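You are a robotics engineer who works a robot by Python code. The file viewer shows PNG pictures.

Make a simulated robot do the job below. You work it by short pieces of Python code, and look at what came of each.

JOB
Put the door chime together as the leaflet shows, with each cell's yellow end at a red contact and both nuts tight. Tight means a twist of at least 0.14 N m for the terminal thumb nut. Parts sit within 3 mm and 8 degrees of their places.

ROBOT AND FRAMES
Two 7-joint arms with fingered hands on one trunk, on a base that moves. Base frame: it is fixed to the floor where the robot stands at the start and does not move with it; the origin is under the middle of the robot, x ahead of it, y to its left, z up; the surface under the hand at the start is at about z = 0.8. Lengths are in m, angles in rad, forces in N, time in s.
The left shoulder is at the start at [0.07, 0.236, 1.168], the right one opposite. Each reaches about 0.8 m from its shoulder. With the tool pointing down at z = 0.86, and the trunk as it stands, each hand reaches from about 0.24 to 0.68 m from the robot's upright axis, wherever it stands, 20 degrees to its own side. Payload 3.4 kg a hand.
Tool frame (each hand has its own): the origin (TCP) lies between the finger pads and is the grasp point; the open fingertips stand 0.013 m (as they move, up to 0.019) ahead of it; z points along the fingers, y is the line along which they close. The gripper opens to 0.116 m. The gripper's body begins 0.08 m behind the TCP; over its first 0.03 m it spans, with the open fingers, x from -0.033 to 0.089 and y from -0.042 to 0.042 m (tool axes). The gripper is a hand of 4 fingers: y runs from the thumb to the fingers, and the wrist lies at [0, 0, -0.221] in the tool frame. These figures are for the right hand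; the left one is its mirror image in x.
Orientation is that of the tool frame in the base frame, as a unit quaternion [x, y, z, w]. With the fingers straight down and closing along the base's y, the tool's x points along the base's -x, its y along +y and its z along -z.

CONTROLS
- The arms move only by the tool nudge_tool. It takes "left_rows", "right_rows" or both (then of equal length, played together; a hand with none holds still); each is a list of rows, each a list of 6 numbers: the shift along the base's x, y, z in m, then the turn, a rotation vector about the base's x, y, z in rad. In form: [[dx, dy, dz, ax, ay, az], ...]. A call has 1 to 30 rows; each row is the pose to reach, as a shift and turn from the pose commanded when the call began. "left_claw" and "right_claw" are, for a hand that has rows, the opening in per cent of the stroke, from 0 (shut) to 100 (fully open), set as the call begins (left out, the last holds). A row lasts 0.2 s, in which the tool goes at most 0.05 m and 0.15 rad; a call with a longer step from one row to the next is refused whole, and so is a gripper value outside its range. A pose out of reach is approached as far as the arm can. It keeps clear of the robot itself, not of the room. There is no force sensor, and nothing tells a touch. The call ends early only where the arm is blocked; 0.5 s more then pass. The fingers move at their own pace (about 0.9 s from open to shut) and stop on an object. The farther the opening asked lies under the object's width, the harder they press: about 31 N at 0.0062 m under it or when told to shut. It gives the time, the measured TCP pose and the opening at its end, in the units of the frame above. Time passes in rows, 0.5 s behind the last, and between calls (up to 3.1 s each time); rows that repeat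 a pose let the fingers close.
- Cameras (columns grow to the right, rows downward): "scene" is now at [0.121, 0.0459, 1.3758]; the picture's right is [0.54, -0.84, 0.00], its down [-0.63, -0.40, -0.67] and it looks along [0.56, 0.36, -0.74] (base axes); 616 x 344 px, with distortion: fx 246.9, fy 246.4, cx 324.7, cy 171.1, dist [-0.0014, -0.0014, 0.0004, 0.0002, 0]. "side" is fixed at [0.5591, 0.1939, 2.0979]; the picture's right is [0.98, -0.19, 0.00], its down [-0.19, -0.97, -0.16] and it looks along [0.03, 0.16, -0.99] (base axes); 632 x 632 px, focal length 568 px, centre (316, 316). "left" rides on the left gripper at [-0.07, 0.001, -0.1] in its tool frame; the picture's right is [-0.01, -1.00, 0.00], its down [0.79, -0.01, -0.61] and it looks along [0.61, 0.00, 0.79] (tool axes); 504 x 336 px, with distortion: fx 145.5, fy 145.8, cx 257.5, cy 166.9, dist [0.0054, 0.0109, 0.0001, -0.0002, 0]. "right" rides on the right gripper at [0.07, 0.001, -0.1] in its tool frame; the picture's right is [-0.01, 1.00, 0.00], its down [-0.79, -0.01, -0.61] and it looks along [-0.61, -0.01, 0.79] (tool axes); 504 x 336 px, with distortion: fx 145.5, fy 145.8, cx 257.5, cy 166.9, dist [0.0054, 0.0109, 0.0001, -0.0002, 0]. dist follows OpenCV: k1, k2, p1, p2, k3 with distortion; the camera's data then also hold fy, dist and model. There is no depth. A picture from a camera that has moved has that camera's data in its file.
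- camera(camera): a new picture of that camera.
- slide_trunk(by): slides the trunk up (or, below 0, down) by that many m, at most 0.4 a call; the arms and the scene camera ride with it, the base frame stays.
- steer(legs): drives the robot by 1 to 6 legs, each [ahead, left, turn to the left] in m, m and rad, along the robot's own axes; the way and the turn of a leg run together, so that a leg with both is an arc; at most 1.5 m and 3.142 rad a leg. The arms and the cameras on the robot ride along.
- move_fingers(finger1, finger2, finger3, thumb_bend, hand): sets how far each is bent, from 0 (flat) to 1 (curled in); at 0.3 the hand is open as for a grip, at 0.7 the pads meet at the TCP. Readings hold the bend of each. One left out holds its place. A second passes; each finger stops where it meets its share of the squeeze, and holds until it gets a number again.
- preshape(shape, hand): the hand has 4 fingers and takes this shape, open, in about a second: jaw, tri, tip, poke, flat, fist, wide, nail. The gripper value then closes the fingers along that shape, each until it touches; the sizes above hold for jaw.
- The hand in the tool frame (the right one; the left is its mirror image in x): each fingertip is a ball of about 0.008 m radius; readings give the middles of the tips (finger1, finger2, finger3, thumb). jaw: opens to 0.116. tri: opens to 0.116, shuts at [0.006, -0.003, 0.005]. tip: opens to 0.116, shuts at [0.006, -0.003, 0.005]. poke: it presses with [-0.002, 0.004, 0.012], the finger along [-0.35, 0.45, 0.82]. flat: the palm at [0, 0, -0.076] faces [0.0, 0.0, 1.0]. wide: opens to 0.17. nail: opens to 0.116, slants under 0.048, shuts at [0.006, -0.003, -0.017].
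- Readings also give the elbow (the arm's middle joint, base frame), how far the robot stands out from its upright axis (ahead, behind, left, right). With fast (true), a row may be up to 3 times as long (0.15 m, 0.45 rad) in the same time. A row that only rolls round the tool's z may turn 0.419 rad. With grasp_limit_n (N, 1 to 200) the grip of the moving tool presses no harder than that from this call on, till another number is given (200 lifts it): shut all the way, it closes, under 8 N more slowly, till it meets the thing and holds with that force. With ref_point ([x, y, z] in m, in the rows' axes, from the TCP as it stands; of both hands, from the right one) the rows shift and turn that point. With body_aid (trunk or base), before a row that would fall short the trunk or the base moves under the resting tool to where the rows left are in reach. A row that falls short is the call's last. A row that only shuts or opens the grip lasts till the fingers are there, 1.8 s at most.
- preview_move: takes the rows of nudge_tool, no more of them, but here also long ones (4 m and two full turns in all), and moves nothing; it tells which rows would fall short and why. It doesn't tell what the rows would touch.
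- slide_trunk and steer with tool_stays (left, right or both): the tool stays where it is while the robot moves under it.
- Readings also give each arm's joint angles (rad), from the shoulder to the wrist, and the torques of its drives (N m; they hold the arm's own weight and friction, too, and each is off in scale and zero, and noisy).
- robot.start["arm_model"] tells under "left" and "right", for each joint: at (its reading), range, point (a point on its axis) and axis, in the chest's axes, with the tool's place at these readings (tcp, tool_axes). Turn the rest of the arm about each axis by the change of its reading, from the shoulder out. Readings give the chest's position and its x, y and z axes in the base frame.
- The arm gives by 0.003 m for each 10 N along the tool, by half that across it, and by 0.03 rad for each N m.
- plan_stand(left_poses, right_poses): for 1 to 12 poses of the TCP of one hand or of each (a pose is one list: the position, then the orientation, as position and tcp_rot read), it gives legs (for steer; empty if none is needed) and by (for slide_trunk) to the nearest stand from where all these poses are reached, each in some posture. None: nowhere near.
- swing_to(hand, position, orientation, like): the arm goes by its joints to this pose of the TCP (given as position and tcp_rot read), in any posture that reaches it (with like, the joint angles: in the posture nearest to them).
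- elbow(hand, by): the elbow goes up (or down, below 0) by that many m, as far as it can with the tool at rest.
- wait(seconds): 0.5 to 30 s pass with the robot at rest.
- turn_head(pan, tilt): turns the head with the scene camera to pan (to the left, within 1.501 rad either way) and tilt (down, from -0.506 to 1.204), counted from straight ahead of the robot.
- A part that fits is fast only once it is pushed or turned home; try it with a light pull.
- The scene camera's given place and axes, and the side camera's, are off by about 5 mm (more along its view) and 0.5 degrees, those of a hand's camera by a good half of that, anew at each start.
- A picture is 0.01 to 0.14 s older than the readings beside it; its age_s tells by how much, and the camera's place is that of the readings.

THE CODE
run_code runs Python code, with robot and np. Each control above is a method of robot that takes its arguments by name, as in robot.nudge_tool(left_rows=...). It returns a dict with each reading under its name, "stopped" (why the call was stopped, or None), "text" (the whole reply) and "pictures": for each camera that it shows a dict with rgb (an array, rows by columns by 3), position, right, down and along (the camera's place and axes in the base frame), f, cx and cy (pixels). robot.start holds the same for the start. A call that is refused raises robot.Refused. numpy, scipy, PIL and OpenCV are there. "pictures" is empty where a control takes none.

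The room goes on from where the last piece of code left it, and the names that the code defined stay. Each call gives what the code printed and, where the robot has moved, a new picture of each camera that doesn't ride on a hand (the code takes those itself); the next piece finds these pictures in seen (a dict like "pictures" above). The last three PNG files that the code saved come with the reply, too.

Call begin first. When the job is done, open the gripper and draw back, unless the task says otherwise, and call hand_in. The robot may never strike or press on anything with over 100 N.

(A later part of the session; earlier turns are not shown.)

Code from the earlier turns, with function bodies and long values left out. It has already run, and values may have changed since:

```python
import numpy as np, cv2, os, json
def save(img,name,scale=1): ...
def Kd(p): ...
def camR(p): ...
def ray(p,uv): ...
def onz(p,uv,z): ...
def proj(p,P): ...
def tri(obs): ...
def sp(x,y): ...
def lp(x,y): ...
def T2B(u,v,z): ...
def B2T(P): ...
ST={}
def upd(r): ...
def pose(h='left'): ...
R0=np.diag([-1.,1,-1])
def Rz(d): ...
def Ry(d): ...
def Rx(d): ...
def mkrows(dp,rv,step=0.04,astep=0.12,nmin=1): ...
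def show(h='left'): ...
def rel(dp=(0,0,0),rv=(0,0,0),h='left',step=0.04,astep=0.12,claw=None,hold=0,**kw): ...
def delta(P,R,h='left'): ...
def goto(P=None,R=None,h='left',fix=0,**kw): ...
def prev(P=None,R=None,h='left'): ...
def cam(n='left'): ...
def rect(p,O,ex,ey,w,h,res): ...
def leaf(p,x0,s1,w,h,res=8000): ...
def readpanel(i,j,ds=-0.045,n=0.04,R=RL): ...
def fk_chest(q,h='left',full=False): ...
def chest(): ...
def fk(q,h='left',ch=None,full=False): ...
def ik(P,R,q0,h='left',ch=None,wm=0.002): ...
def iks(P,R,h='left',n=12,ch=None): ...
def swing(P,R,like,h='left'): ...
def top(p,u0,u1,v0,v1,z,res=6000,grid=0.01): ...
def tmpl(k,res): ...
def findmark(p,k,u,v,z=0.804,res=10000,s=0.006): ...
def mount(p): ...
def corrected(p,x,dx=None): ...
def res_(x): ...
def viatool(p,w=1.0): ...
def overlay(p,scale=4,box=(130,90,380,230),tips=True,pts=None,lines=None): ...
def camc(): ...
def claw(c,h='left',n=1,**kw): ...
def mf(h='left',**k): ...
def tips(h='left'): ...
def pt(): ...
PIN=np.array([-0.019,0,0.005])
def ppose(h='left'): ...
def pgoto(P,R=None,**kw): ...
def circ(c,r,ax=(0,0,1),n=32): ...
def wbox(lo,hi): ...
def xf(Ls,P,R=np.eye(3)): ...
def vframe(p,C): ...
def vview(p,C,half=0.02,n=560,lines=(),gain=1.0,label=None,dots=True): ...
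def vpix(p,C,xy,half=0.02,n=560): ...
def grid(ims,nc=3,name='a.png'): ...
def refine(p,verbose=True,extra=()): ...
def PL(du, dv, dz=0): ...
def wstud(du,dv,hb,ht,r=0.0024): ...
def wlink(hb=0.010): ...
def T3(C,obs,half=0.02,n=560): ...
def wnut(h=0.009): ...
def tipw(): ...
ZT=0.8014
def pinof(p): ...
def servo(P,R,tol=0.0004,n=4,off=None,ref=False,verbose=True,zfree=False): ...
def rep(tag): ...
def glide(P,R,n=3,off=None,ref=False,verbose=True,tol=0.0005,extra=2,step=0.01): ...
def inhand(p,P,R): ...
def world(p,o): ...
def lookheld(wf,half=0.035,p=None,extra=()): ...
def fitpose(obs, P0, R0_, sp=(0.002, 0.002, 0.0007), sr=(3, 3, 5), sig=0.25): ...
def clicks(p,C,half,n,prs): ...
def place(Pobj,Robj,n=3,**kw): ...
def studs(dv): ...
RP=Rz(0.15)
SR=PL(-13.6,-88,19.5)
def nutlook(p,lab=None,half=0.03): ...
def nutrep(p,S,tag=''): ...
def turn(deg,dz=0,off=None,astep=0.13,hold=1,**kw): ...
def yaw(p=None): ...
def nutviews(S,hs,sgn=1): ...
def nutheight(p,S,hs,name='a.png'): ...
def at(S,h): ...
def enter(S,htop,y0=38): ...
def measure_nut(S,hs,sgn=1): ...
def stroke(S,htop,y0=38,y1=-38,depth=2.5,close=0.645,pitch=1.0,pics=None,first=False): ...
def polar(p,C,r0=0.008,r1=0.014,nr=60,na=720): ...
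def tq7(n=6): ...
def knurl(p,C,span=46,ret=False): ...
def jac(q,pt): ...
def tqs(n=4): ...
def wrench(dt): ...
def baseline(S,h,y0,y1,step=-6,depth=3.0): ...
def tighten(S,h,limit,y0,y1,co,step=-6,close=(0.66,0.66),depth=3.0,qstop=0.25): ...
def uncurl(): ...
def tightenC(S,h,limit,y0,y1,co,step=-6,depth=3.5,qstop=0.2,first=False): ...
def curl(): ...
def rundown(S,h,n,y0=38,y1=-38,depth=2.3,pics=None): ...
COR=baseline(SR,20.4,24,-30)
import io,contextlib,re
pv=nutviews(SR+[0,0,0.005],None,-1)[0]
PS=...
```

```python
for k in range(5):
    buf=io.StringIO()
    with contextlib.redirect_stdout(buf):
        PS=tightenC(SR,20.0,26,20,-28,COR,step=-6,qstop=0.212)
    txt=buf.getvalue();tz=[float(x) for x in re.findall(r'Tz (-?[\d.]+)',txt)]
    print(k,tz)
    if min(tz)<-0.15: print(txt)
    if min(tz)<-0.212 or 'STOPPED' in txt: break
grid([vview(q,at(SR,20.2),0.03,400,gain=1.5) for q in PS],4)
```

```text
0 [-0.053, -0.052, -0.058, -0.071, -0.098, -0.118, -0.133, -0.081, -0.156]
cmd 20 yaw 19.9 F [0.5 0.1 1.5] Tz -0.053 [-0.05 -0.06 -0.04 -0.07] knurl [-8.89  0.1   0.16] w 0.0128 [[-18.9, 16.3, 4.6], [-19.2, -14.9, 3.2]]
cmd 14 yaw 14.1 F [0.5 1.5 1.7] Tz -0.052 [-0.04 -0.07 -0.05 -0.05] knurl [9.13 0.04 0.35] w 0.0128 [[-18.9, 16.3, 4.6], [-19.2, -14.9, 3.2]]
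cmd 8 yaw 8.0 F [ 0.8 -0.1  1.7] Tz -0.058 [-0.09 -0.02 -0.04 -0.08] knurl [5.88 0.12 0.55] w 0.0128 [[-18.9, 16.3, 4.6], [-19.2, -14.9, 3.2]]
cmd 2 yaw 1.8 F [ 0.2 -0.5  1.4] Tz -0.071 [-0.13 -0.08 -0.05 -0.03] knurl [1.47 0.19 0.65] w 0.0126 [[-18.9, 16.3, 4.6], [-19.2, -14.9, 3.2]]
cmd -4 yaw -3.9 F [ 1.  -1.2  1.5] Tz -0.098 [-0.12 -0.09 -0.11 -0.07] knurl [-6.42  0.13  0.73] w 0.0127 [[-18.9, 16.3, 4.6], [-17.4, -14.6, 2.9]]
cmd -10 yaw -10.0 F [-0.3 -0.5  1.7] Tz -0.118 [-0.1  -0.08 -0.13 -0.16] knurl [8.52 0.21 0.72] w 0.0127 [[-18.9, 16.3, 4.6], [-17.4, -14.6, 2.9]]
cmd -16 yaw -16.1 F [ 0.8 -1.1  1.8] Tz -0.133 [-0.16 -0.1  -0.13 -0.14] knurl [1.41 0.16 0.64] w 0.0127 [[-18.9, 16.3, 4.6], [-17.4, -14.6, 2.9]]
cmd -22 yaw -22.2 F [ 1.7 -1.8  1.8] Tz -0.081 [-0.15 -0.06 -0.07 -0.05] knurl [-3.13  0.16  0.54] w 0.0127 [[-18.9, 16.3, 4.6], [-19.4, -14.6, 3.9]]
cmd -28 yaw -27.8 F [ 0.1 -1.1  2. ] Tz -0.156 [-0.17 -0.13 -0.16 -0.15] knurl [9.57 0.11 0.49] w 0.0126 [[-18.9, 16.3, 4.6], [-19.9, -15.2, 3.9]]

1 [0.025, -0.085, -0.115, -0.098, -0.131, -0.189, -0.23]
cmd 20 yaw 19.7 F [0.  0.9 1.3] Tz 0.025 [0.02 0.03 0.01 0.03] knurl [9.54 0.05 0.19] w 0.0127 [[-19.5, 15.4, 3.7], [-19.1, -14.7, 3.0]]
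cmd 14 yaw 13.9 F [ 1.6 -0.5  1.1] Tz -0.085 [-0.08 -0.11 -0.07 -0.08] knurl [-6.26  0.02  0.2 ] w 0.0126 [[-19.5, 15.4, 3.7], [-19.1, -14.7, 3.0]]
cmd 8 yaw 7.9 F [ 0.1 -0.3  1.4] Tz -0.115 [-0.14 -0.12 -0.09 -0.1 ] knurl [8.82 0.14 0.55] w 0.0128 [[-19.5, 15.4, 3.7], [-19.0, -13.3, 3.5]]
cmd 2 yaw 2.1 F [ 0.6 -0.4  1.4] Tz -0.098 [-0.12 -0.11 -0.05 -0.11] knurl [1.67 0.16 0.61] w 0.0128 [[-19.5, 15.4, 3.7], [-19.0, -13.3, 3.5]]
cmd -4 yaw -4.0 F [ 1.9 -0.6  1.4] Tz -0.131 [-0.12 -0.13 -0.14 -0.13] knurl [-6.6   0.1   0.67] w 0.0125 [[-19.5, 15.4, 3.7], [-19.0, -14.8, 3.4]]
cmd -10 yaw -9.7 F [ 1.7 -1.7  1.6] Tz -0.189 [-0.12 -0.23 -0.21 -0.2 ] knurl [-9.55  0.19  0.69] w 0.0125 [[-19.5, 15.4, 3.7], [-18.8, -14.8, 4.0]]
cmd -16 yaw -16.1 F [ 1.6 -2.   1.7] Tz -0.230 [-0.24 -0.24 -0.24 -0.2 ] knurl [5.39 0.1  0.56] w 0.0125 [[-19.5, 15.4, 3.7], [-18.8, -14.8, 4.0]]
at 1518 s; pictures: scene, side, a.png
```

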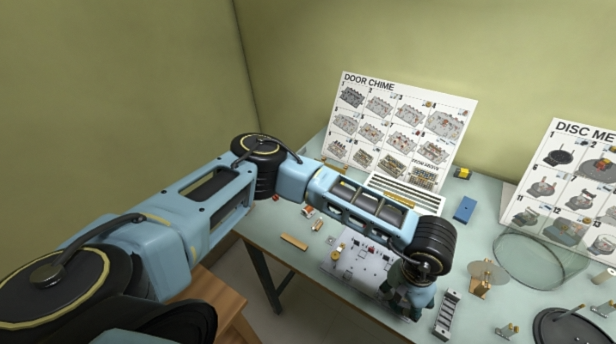

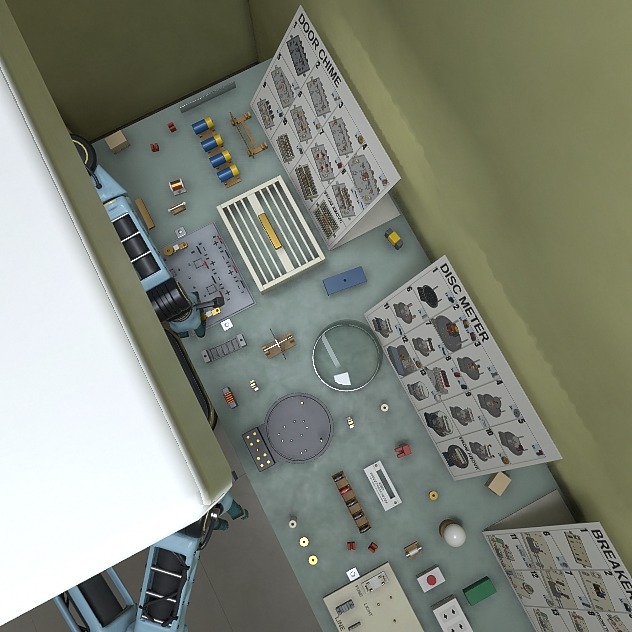

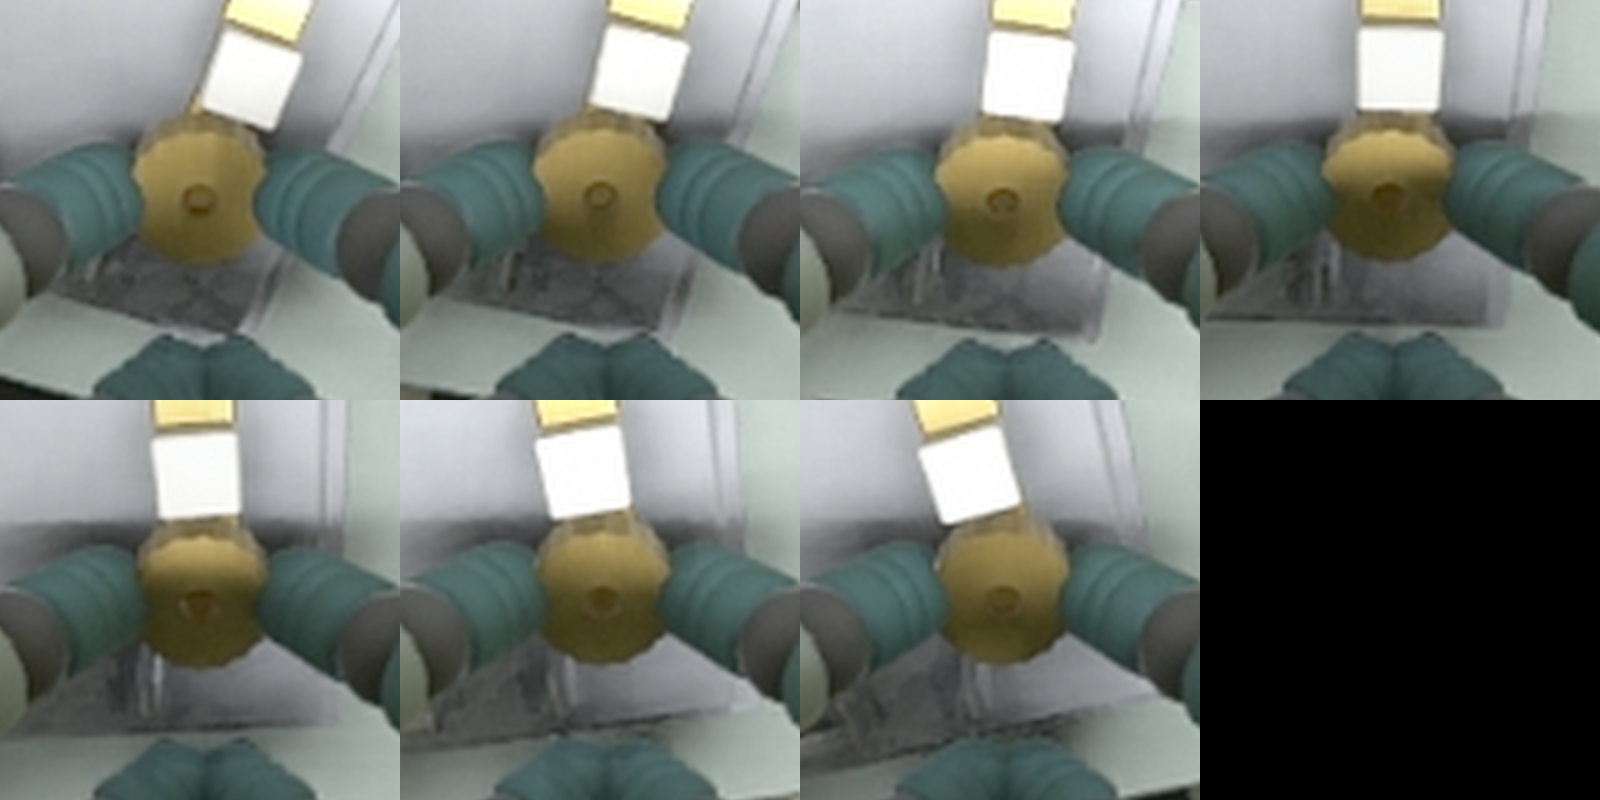

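```python
claw(29,n=4);pt()
rel([0,0,0.05],step=0.01);claw(70,n=3)
CO=np.array([0.531,0.648,ZT])
V={}
for name,P,R in [('a',[0.50,0.635,0.875],Ry(-20)@R0),('b',[0.575,0.635,0.87],Ry(5)@R0),('c',[0.52,0.58,0.875],Rz(-90)@Ry(5)@R0),('d',[0.52,0.68,0.875],Rz(90)@Ry(5)@R0),('e',[0.47,0.63,0.875],Rz(150)@Ry(5)@R0)]:
    if name=='d': pgoto([0.5,0.63,0.89],R0)
    pgoto(P,R,hold=2);show();V[name]=refine(camc(),False)
grid([vview(V[k],CO+[0,0,0.012],0.03,gain=1.3,label=k) for k in 'abcde'],3)
PG=np.array([0.509,0.600,ZT+0.012])
grid([vview(V[k],PG,0.032,gain=1.3,label=k) for k in 'abcde'],3,'b.png')
```

```text
0.0335 [0.59, 0.59, 0.59, 0.59] [[-18.4, 25.4, 4.5], [19.6, 25.2, 5.5], [19.0, -24.6, 4.3], [-18.8, -25.3, 5.5]]
left P [0.4819 0.6353 0.8738] rpy [  0.31 -20.19   0.05] w 0.0814 q [1.377, 1.457, -1.698, 2.267, -2.089, 1.122, -0.635] stop None
left P [0.5559 0.6344 0.8767] rpy [-0.03  5.34 -0.02] w 0.0814 q [1.499, 0.958, -1.684, 1.529, -1.557, 1.473, -1.002] stop None
left P [0.5201 0.598  0.8819] rpy [  0.34   5.11 -89.82] w 0.0814 q [1.51, 1.014, -1.707, 1.847, -1.717, 1.461, -2.288] stop None
left P [0.5189 0.6598 0.8808] rpy [ 0.33  5.11 89.86] w 0.0814 q [1.393, 1.213, -1.58, 1.756, -1.587, 1.368, 0.531] stop None
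left P [0.4874 0.6207 0.8835] rpy [ -0.57   4.9  150.04] w 0.0814 q [1.34, 1.271, -1.545, 2.035, -1.752, 1.347, 1.826] stop None
at 1539 s; pictures: scene, side, a.png, b.png
```

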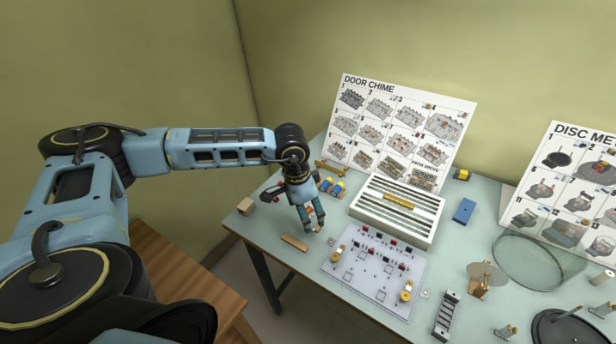

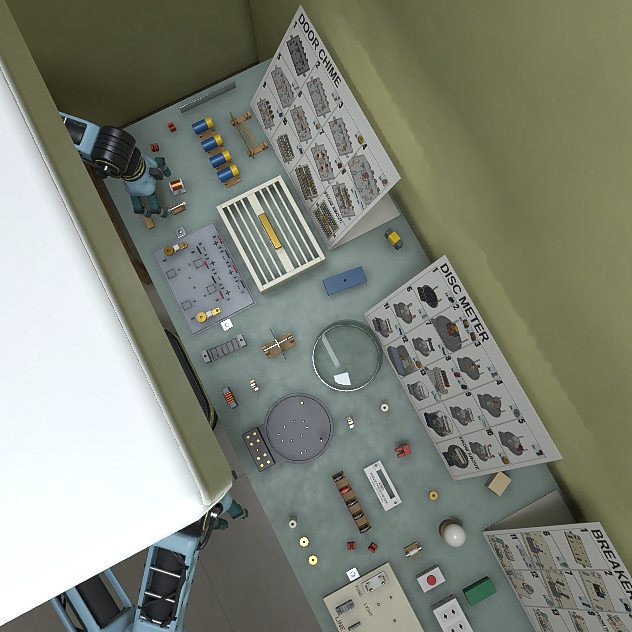

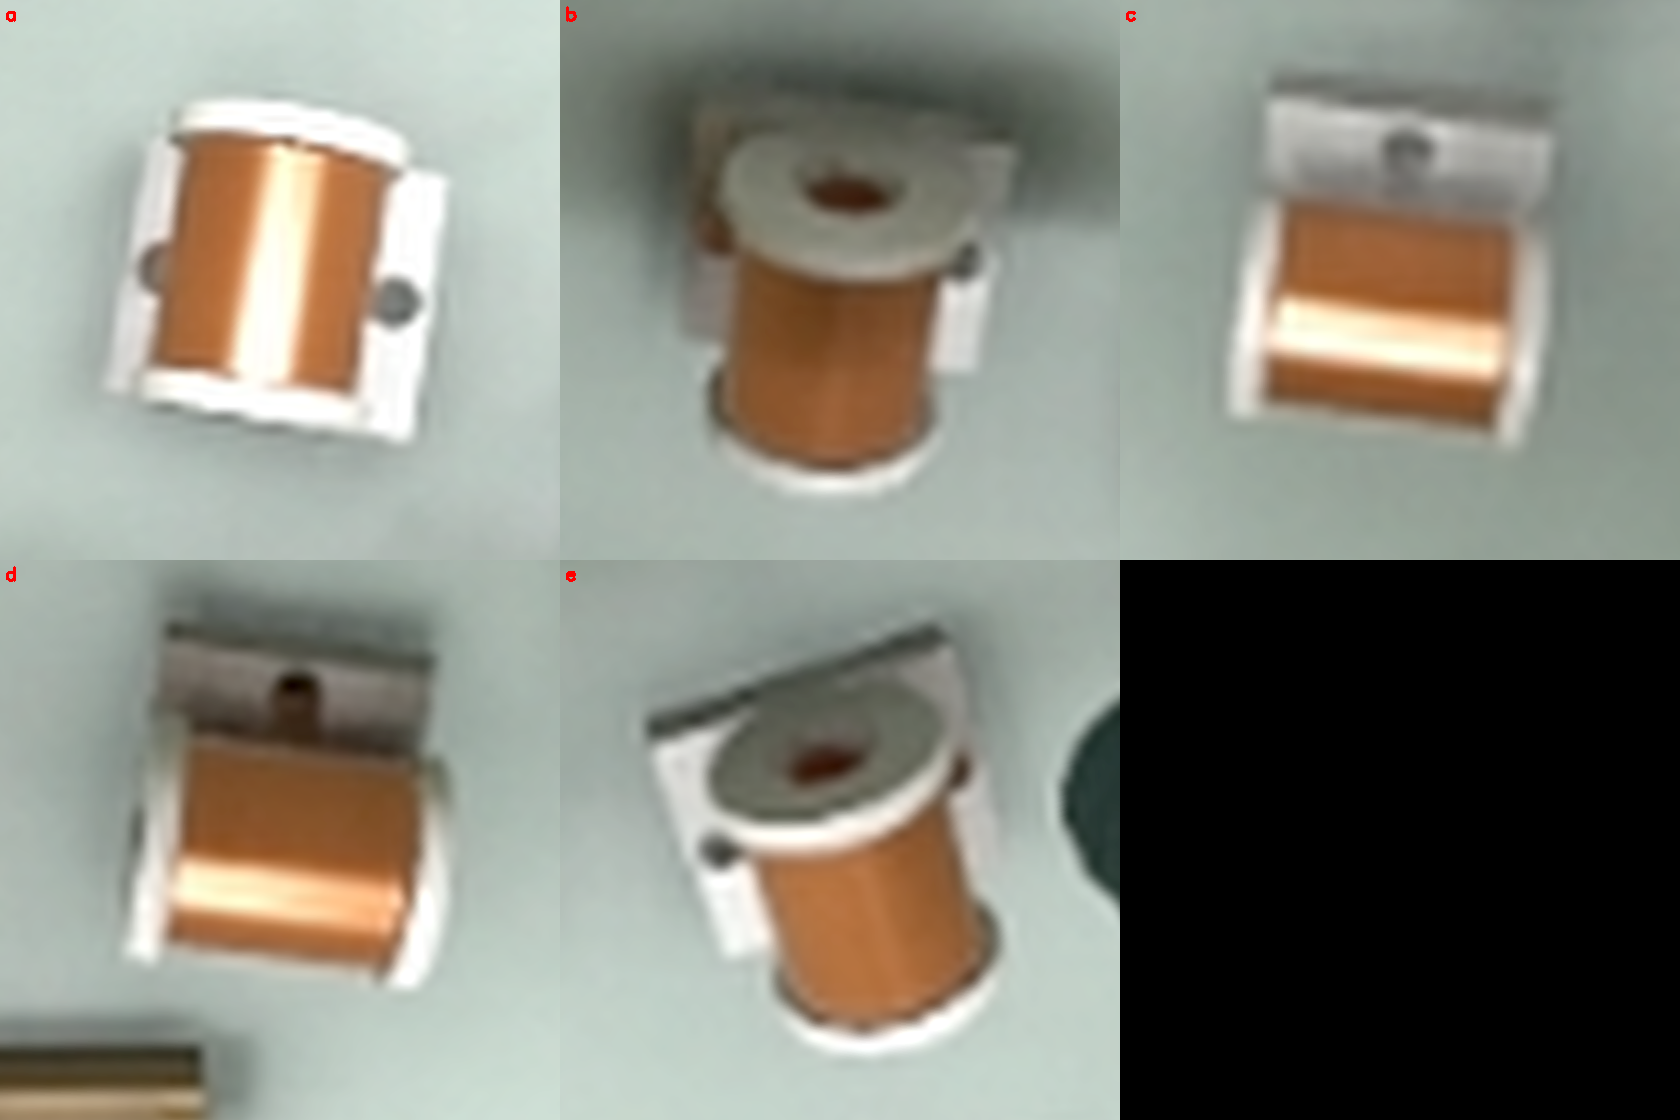

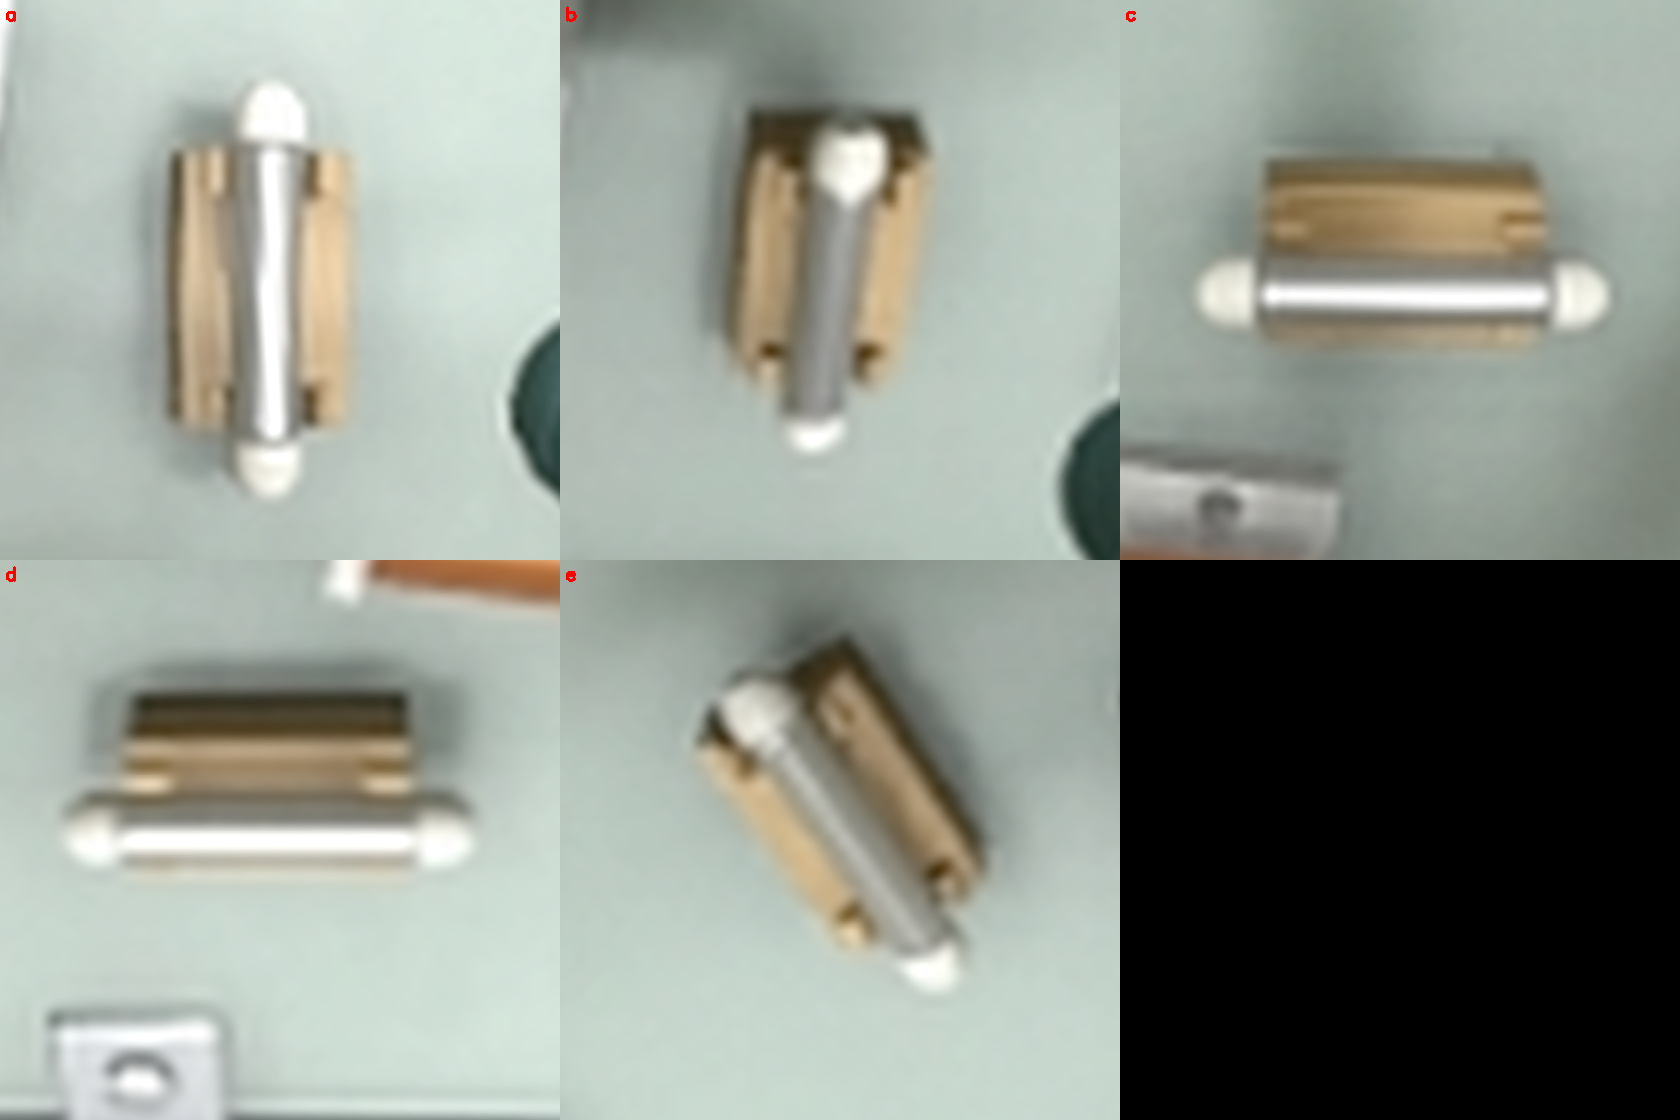

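```python
def TT(C,half,**kw): return T3(C,[(V[k],xy) for k,xy in kw.items()],half)
C=CO+[0,0,0.012]
h1=TT(C,0.03,a=(395,302),b=(962,260),c=(1408,152),e=(718,850))
h2=TT(C,0.03,a=(161,268),d=(297,697))
c1=TT(C,0.03,a=(448,178),b=(1018,150),c=(1268,100),e=(730,955))
c2=TT(C,0.03,a=(410,440),b=(975,372),c=(1553,122),e=(648,742))
c3=TT(C,0.03,a=(108,388),d=(163,645),e=(948,648))
print('plunger')
e1=TT(PG,0.032,a=(273,115),b=(851,160),c=(1230,293),d=(441,833),e=(930,962))
e2=TT(PG,0.032,a=(270,466),b=(816,425),c=(1575,295),d=(97,835),e=(757,712))
k1=TT(PG,0.032,a=(352,152),b=(933,153),c=(1264,192))
k2=TT(PG,0.032,a=(183,420),d=(125,740),e=(850,672))
k3=TT(PG,0.032,a=(318,405),c=(1525,230),b=(868,375))
def wcoil(ha=0.0155,rf=0.012):
    X=(1,0,0)
    return wbox([-0.014,-0.0165,0],[0.014,0.0165,0.004])+[circ([0,s*0.013,0.004],0.0027) for s in(1,-1)]+[circ([s*0.014,0,ha],rf,X) for s in(1,-1)]+[circ([s*0.014,0,ha],0.0048,X) for s in(1,-1)]
ya=np.degrees(np.arctan2(c1[1]-c2[1],c1[0]-c2[0]));yb=np.degrees(np.arctan2(-(c3[0]-c2[0]),c3[1]-c2[1]));print(ya,yb)
CO=(c1+c3)/2;CO[2]=ZT;RC=Rz((ya+yb)/2);print(CO)
grid([vview(V[k],C,0.03,gain=1.3,label=k,lines=xf(wcoil(),CO,RC)) for k in 'abcde'],3)
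```

```text
[0.5297 0.6353 0.8074] [[0.3, -0.3], [-0.3, 0.1], [0.3, -0.2], [0.1, 0.1]]
[0.5328 0.6618 0.8069] [[-0.0, 0.1], [0.1, 0.0]]
[0.5438 0.6297 0.8069] [[0.1, -0.4], [-0.5, -0.4], [0.7, 0.1], [-0.4, 0.3]]
[0.5144 0.6336 0.8058] [[0.2, -0.1], [-0.1, -0.6], [0.4, 0.6], [-0.4, 0.1]]
[0.519  0.6673 0.8069] [[0.1, 0.5], [0.5, 0.2], [0.2, -0.2]]
plunger
[0.5276 0.6014 0.8152] [[-0.1, -0.1], [-0.2, -0.6], [0.5, 0.2], [0.2, 0.7], [-0.0, -0.4]]
[0.4886 0.6012 0.8153] [[0.1, -0.6], [-0.3, -0.3], [0.3, 0.4], [0.2, 0.5], [-0.5, -0.5]]
[0.5243 0.5908 0.81  ] [[-0.0, -0.3], [-0.0, 0.0], [0.2, -0.1]]
[0.4924 0.6109 0.8096] [[-0.4, 0.2], [0.5, 0.3], [-0.2, -0.2]]
[0.4944 0.5946 0.8125] [[0.4, 0.1], [0.3, 0.6], [0.1, -0.5]]
-7.4450009241865756 -7.801589367181137
[0.5314 0.6485 0.8014]
at 1539 s; pictures: a.png
```

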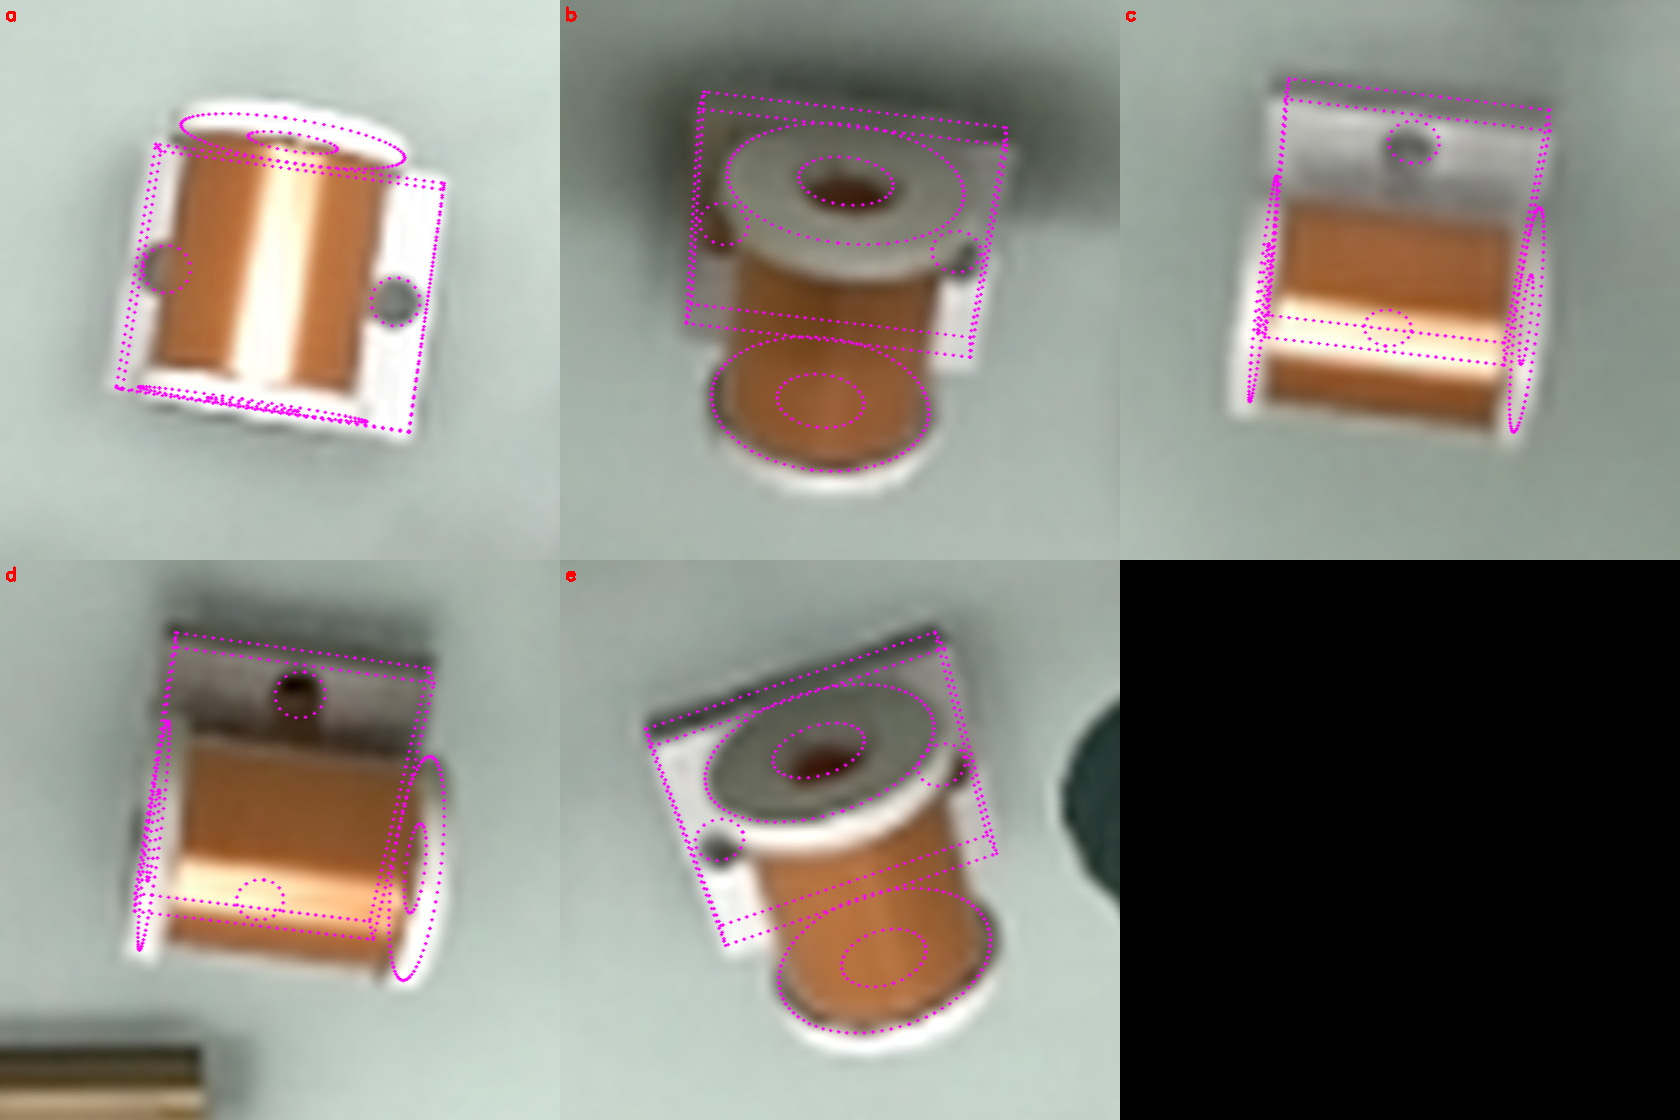

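```python
def wcoil(ha=0.0175,rf=0.0125):
    X=(1,0,0)
    return wbox([-0.015,-0.017,0],[0.015,0.017,0.005])+[circ([0,s*0.013,0.005],0.0027) for s in(1,-1)]+[circ([s*0.015,0,ha],rf,X) for s in(1,-1)]+[circ([0.015,0,ha],0.005,X)]
pgoto([0.5,0.64,0.89],Rz(60)@R0)
pgoto(CO+[0,0,0.06],RC@R0);claw(32,n=4)
p=glide(CO+[0,0,0.0175],RC@R0,n=5)
W=xf(wcoil(),CO,RC)
ims=[vview(p,CO+[0,0,0.012],0.035,lines=W,gain=1.3)]
claw(0,n=8,grasp_limit_n=10);upd(robot.wait(seconds=1));pt()
p=camc();ims.append(vview(p,CO+[0,0,0.012],0.035,lines=W,gain=1.3))
OH=inhand(p,CO,RC)
rel([0,0,0.008],step=0.003);pt();upd(robot.wait(seconds=1.5))
p=camc();C,Rr=world(p,OH);ims.append(vview(p,C+[0,0,0.012],0.035,lines=xf(wcoil(),C,Rr),gain=1.3))
grid(ims,3)
```

```text
glide: meas-target [-0.29 -0.22 -0.32] est [-0.11 -0.09 -0.13] rot [-0.33 -0.15  0.38] n 5
0.0132 [0.64, 0.71, 0.71, 0.64] [[-18.6, 17.4, 3.9], [19.3, 5.8, 3.0], [19.3, -5.7, 3.4], [-19.2, -16.4, 3.5]]
0.0131 [0.64, 0.71, 0.71, 0.64] [[-18.6, 17.4, 3.9], [19.3, 5.8, 3.0], [19.3, -5.7, 3.4], [-19.2, -16.4, 3.5]]
at 1556 s; pictures: scene, side, a.png
```

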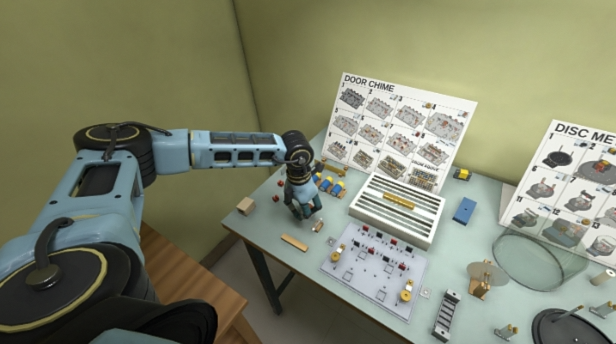

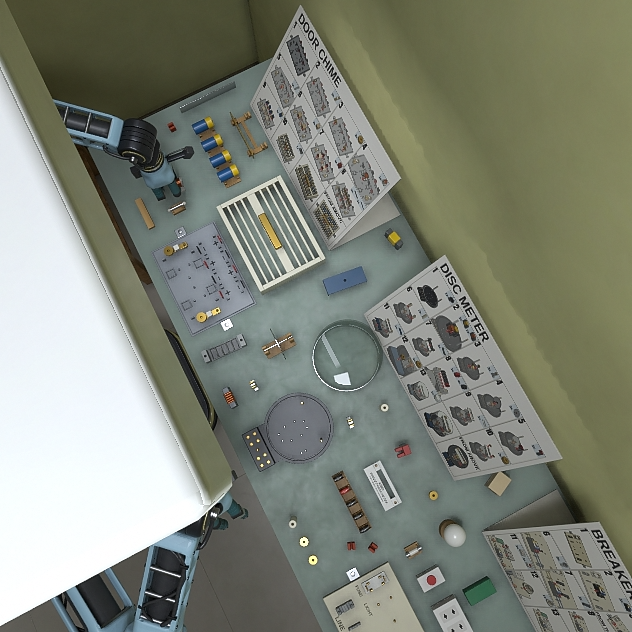

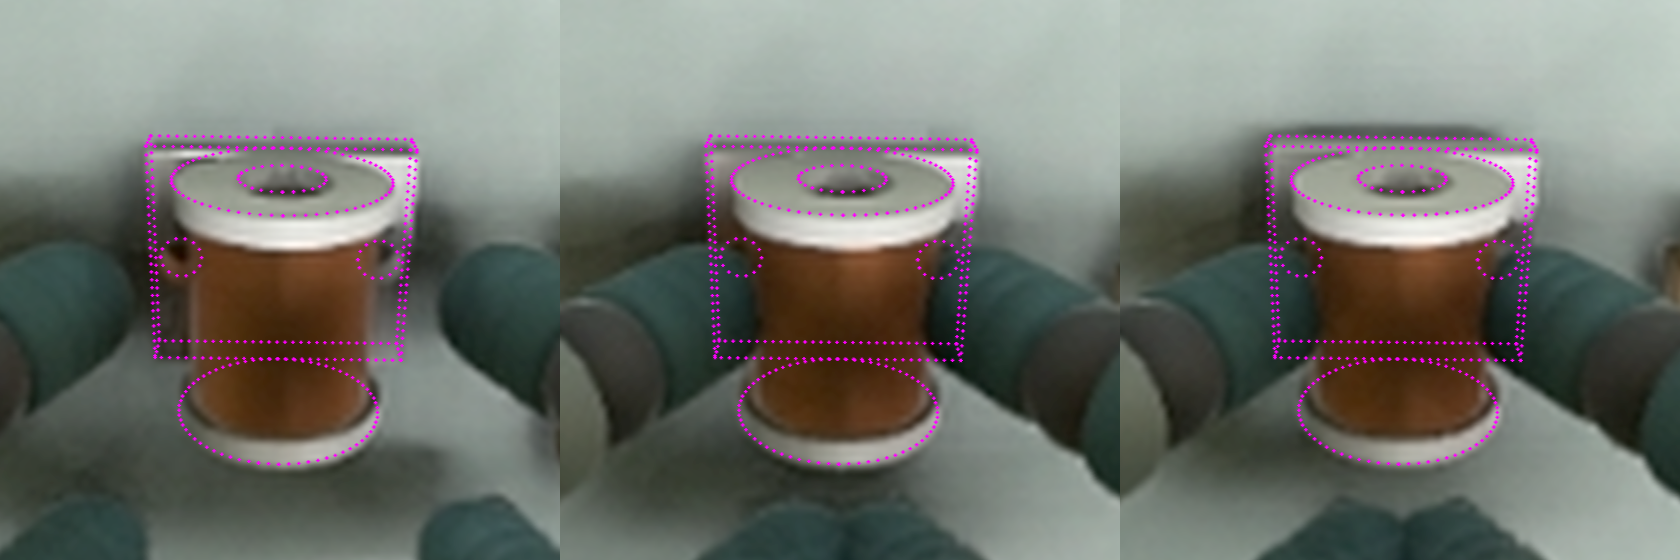

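```python
rel([0,0,0.05],step=0.01)
TG=PL(0,0,0)
place(TG+[0,0,0.055],RP,n=1,extra=0,step=0.03)
p=place(TG+[0,0,0.012],RP,n=4,ref=True);p=refine(p)
C,Rr=world(p,OH)
PINS=[circ(PL(0,s*13,0),0.0024) for s in (1,-1)]+[circ(PL(a,s*42,0),0.0024) for s in (1,-1) for a in(13,-13)]
def wsock(du,dv,hu=8,hv=7): return xf(wbox([-hu/1000,-hv/1000,0],[hu/1000,hv/1000,0])[:1],PL(du,dv,0),RP)
SOCK=wsock(34.3,34.5)+wsock(34.3,-34.5)+wsock(-34,42)+wsock(-34,-42)
grid([vview(p,C+[0,0,0.012],0.028,800,gain=1.3),vview(p,C+[0,0,0.012],0.028,800,gain=1.3,lines=xf(wcoil(),C,Rr))],2)
save(vview(p,C+[0,0,0.012],0.06,1000,gain=1.3,lines=PINS+SOCK),'b.png')
```

```text
glide: meas-target [0.11 0.46 0.47] est [0.06 0.23 0.24] rot [ 0.2  -0.05 -0.12] n 1
glide: meas-target [ 0.3  -0.04 -0.03] est [ 0.12 -0.02 -0.01] rot [-0.14 -0.1   0.24] n 4
refine 4 [ 0.01  0.02 -0.03] [-0.    0.   -0.02]
at 1565 s; pictures: scene, side, a.png, b.png
```

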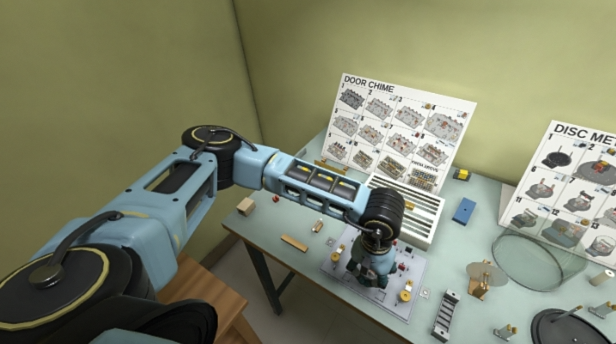

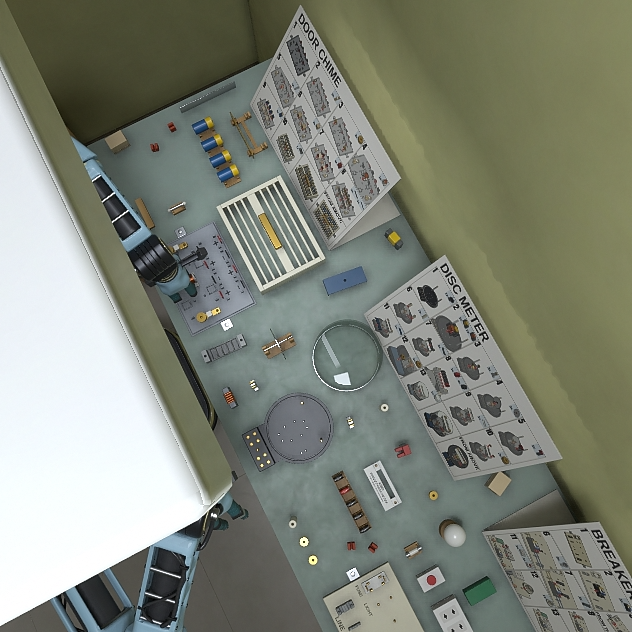

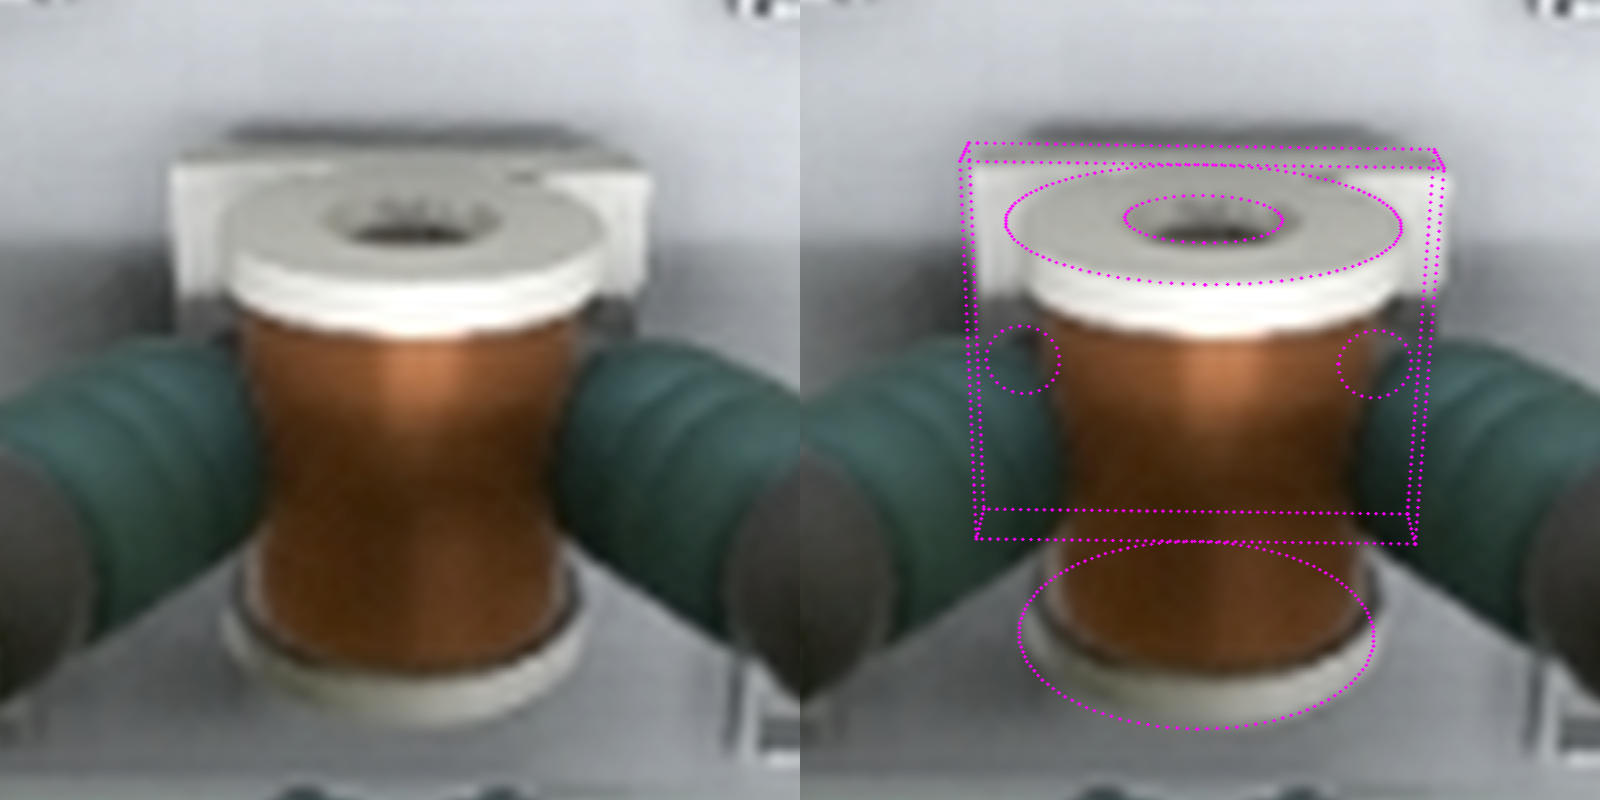

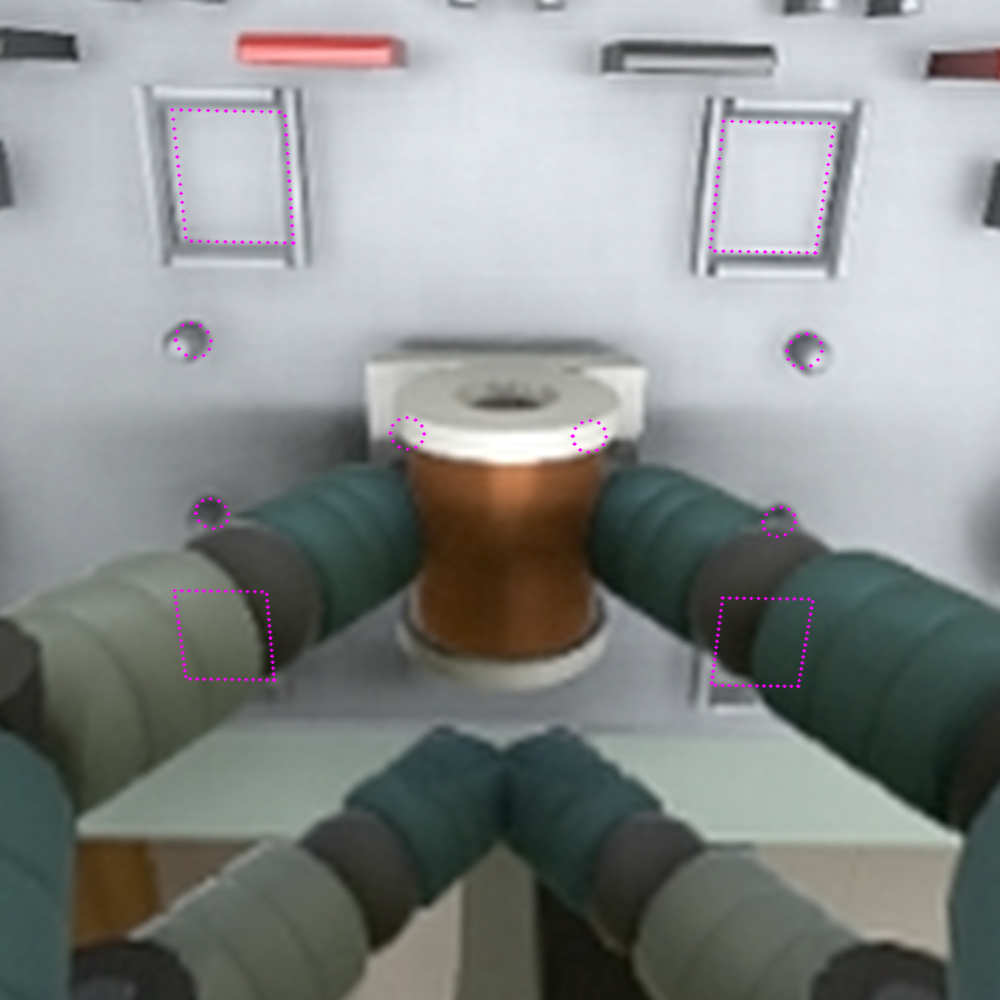

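```python
Cc=C+[0,0,0.012]
ob=clicks(p,Cc,0.028,800,[((15,17,5),(171,166)),((15,-17,5),(653,174)),((15,0,17.5),(413,221)),((-15,0,30),(404,725)),((15,0,30),(414,281))])
Cn,Rn=fitpose(ob,C,Rr,sp=(0.001,0.001,0.0007),sr=(2,2,2))
OH=inhand(p,Cn,Rn)
def wrenchF(dt,off=None):
    q=ST['left_joint angles'];Pf,Rf=fk(q);J=jac(q,Pf+Rf@(PIN if off is None else off))
    A=J[:,:3];w=1/np.array([0.35,0.5,0.3,0.3,0.08,0.08,0.05])
    return np.linalg.lstsq(A*w[:,None],dt*w,rcond=None)[0]
def heldview(p,wf,up=0.012,half=0.035,lab=None,extra=()):
    C,Rr=world(p,OH);return vview(p,C+[0,0,up],half,lines=xf(wf,C,Rr)+list(extra),gain=1.3,label=lab)
def descend(TG,hs,wf,up=0.012,fmax=5,half=0.035,lag=0.0016,base=None):
    # open-loop steps from the present (servoed) height hs[0]
    ims=[];T0_=tqs(3) if base is None else base
    for h0,h in zip(hs[:-1],hs[1:]):
        rel([0,0,(h-h0)/1000],hold=1,step=0.002);T=tqs(2);p=refine(camc(),False);C,Rr=world(p,OH)
        F=wrenchF(T-T0_);print('h %.1f'%h,'obj-target',((C-TG)*1000).round(2),'F',F.round(1),(tips()[[0,3]]*1000).round(1).tolist())
        ims.append(heldview(p,wf,up,half,h))
        if -F[2]>fmax or (C-TG)[2]-h/1000>lag: print('resist');break
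    return ims,p
p=place(TG+[0,0,0.007],RP,n=4,ref=True,tol=0.0004)
ims,p=descend(TG,[7,5.5,4,3,2,1,0],wcoil())
grid(ims,3)
```

```text
fit d [-0.67 -0.74 -0.52] rot [-0.42  1.08 -0.12] res px [ 0.07 -0.09 -0.12 -0.04 -0.01 -0.17  0.02  0.26  0.01  0.05]
glide: meas-target [0.43 0.11 0.19] est [0.17 0.04 0.08] rot [ 0.02 -0.34  0.16] n 4
h 5.5 obj-target [ 0.45 -0.15  5.13] F [0.  0.1 0. ] [[-19.3, 15.5, 3.7], [-19.2, -16.4, 3.5]]
h 4.0 obj-target [ 0.04 -0.43  3.71] F [ 0.1 -0.4 -0.5] [[-19.3, 15.5, 3.7], [-19.2, -16.4, 3.5]]
h 3.0 obj-target [ 0.45 -0.22  2.96] F [-0.1  0.  -0.1] [[-19.3, 15.5, 3.7], [-19.2, -16.4, 3.5]]
h 2.0 obj-target [ 0.26 -0.35  2.07] F [-0.5 -0.8 -1.6] [[-19.3, 15.5, 3.7], [-19.2, -16.4, 3.5]]
h 1.0 obj-target [ 0.51 -0.26  1.63] F [ 0.5 -0.3 -3.5] [[-19.3, 15.5, 3.7], [-19.2, -16.4, 3.5]]
h 0.0 obj-target [ 0.53 -0.24  1.6 ] F [ 0.3 -0.2 -3.4] [[-19.3, 15.5, 3.7], [-19.2, -16.4, 3.5]]
resist
at 1574 s; pictures: scene, side, a.png
```

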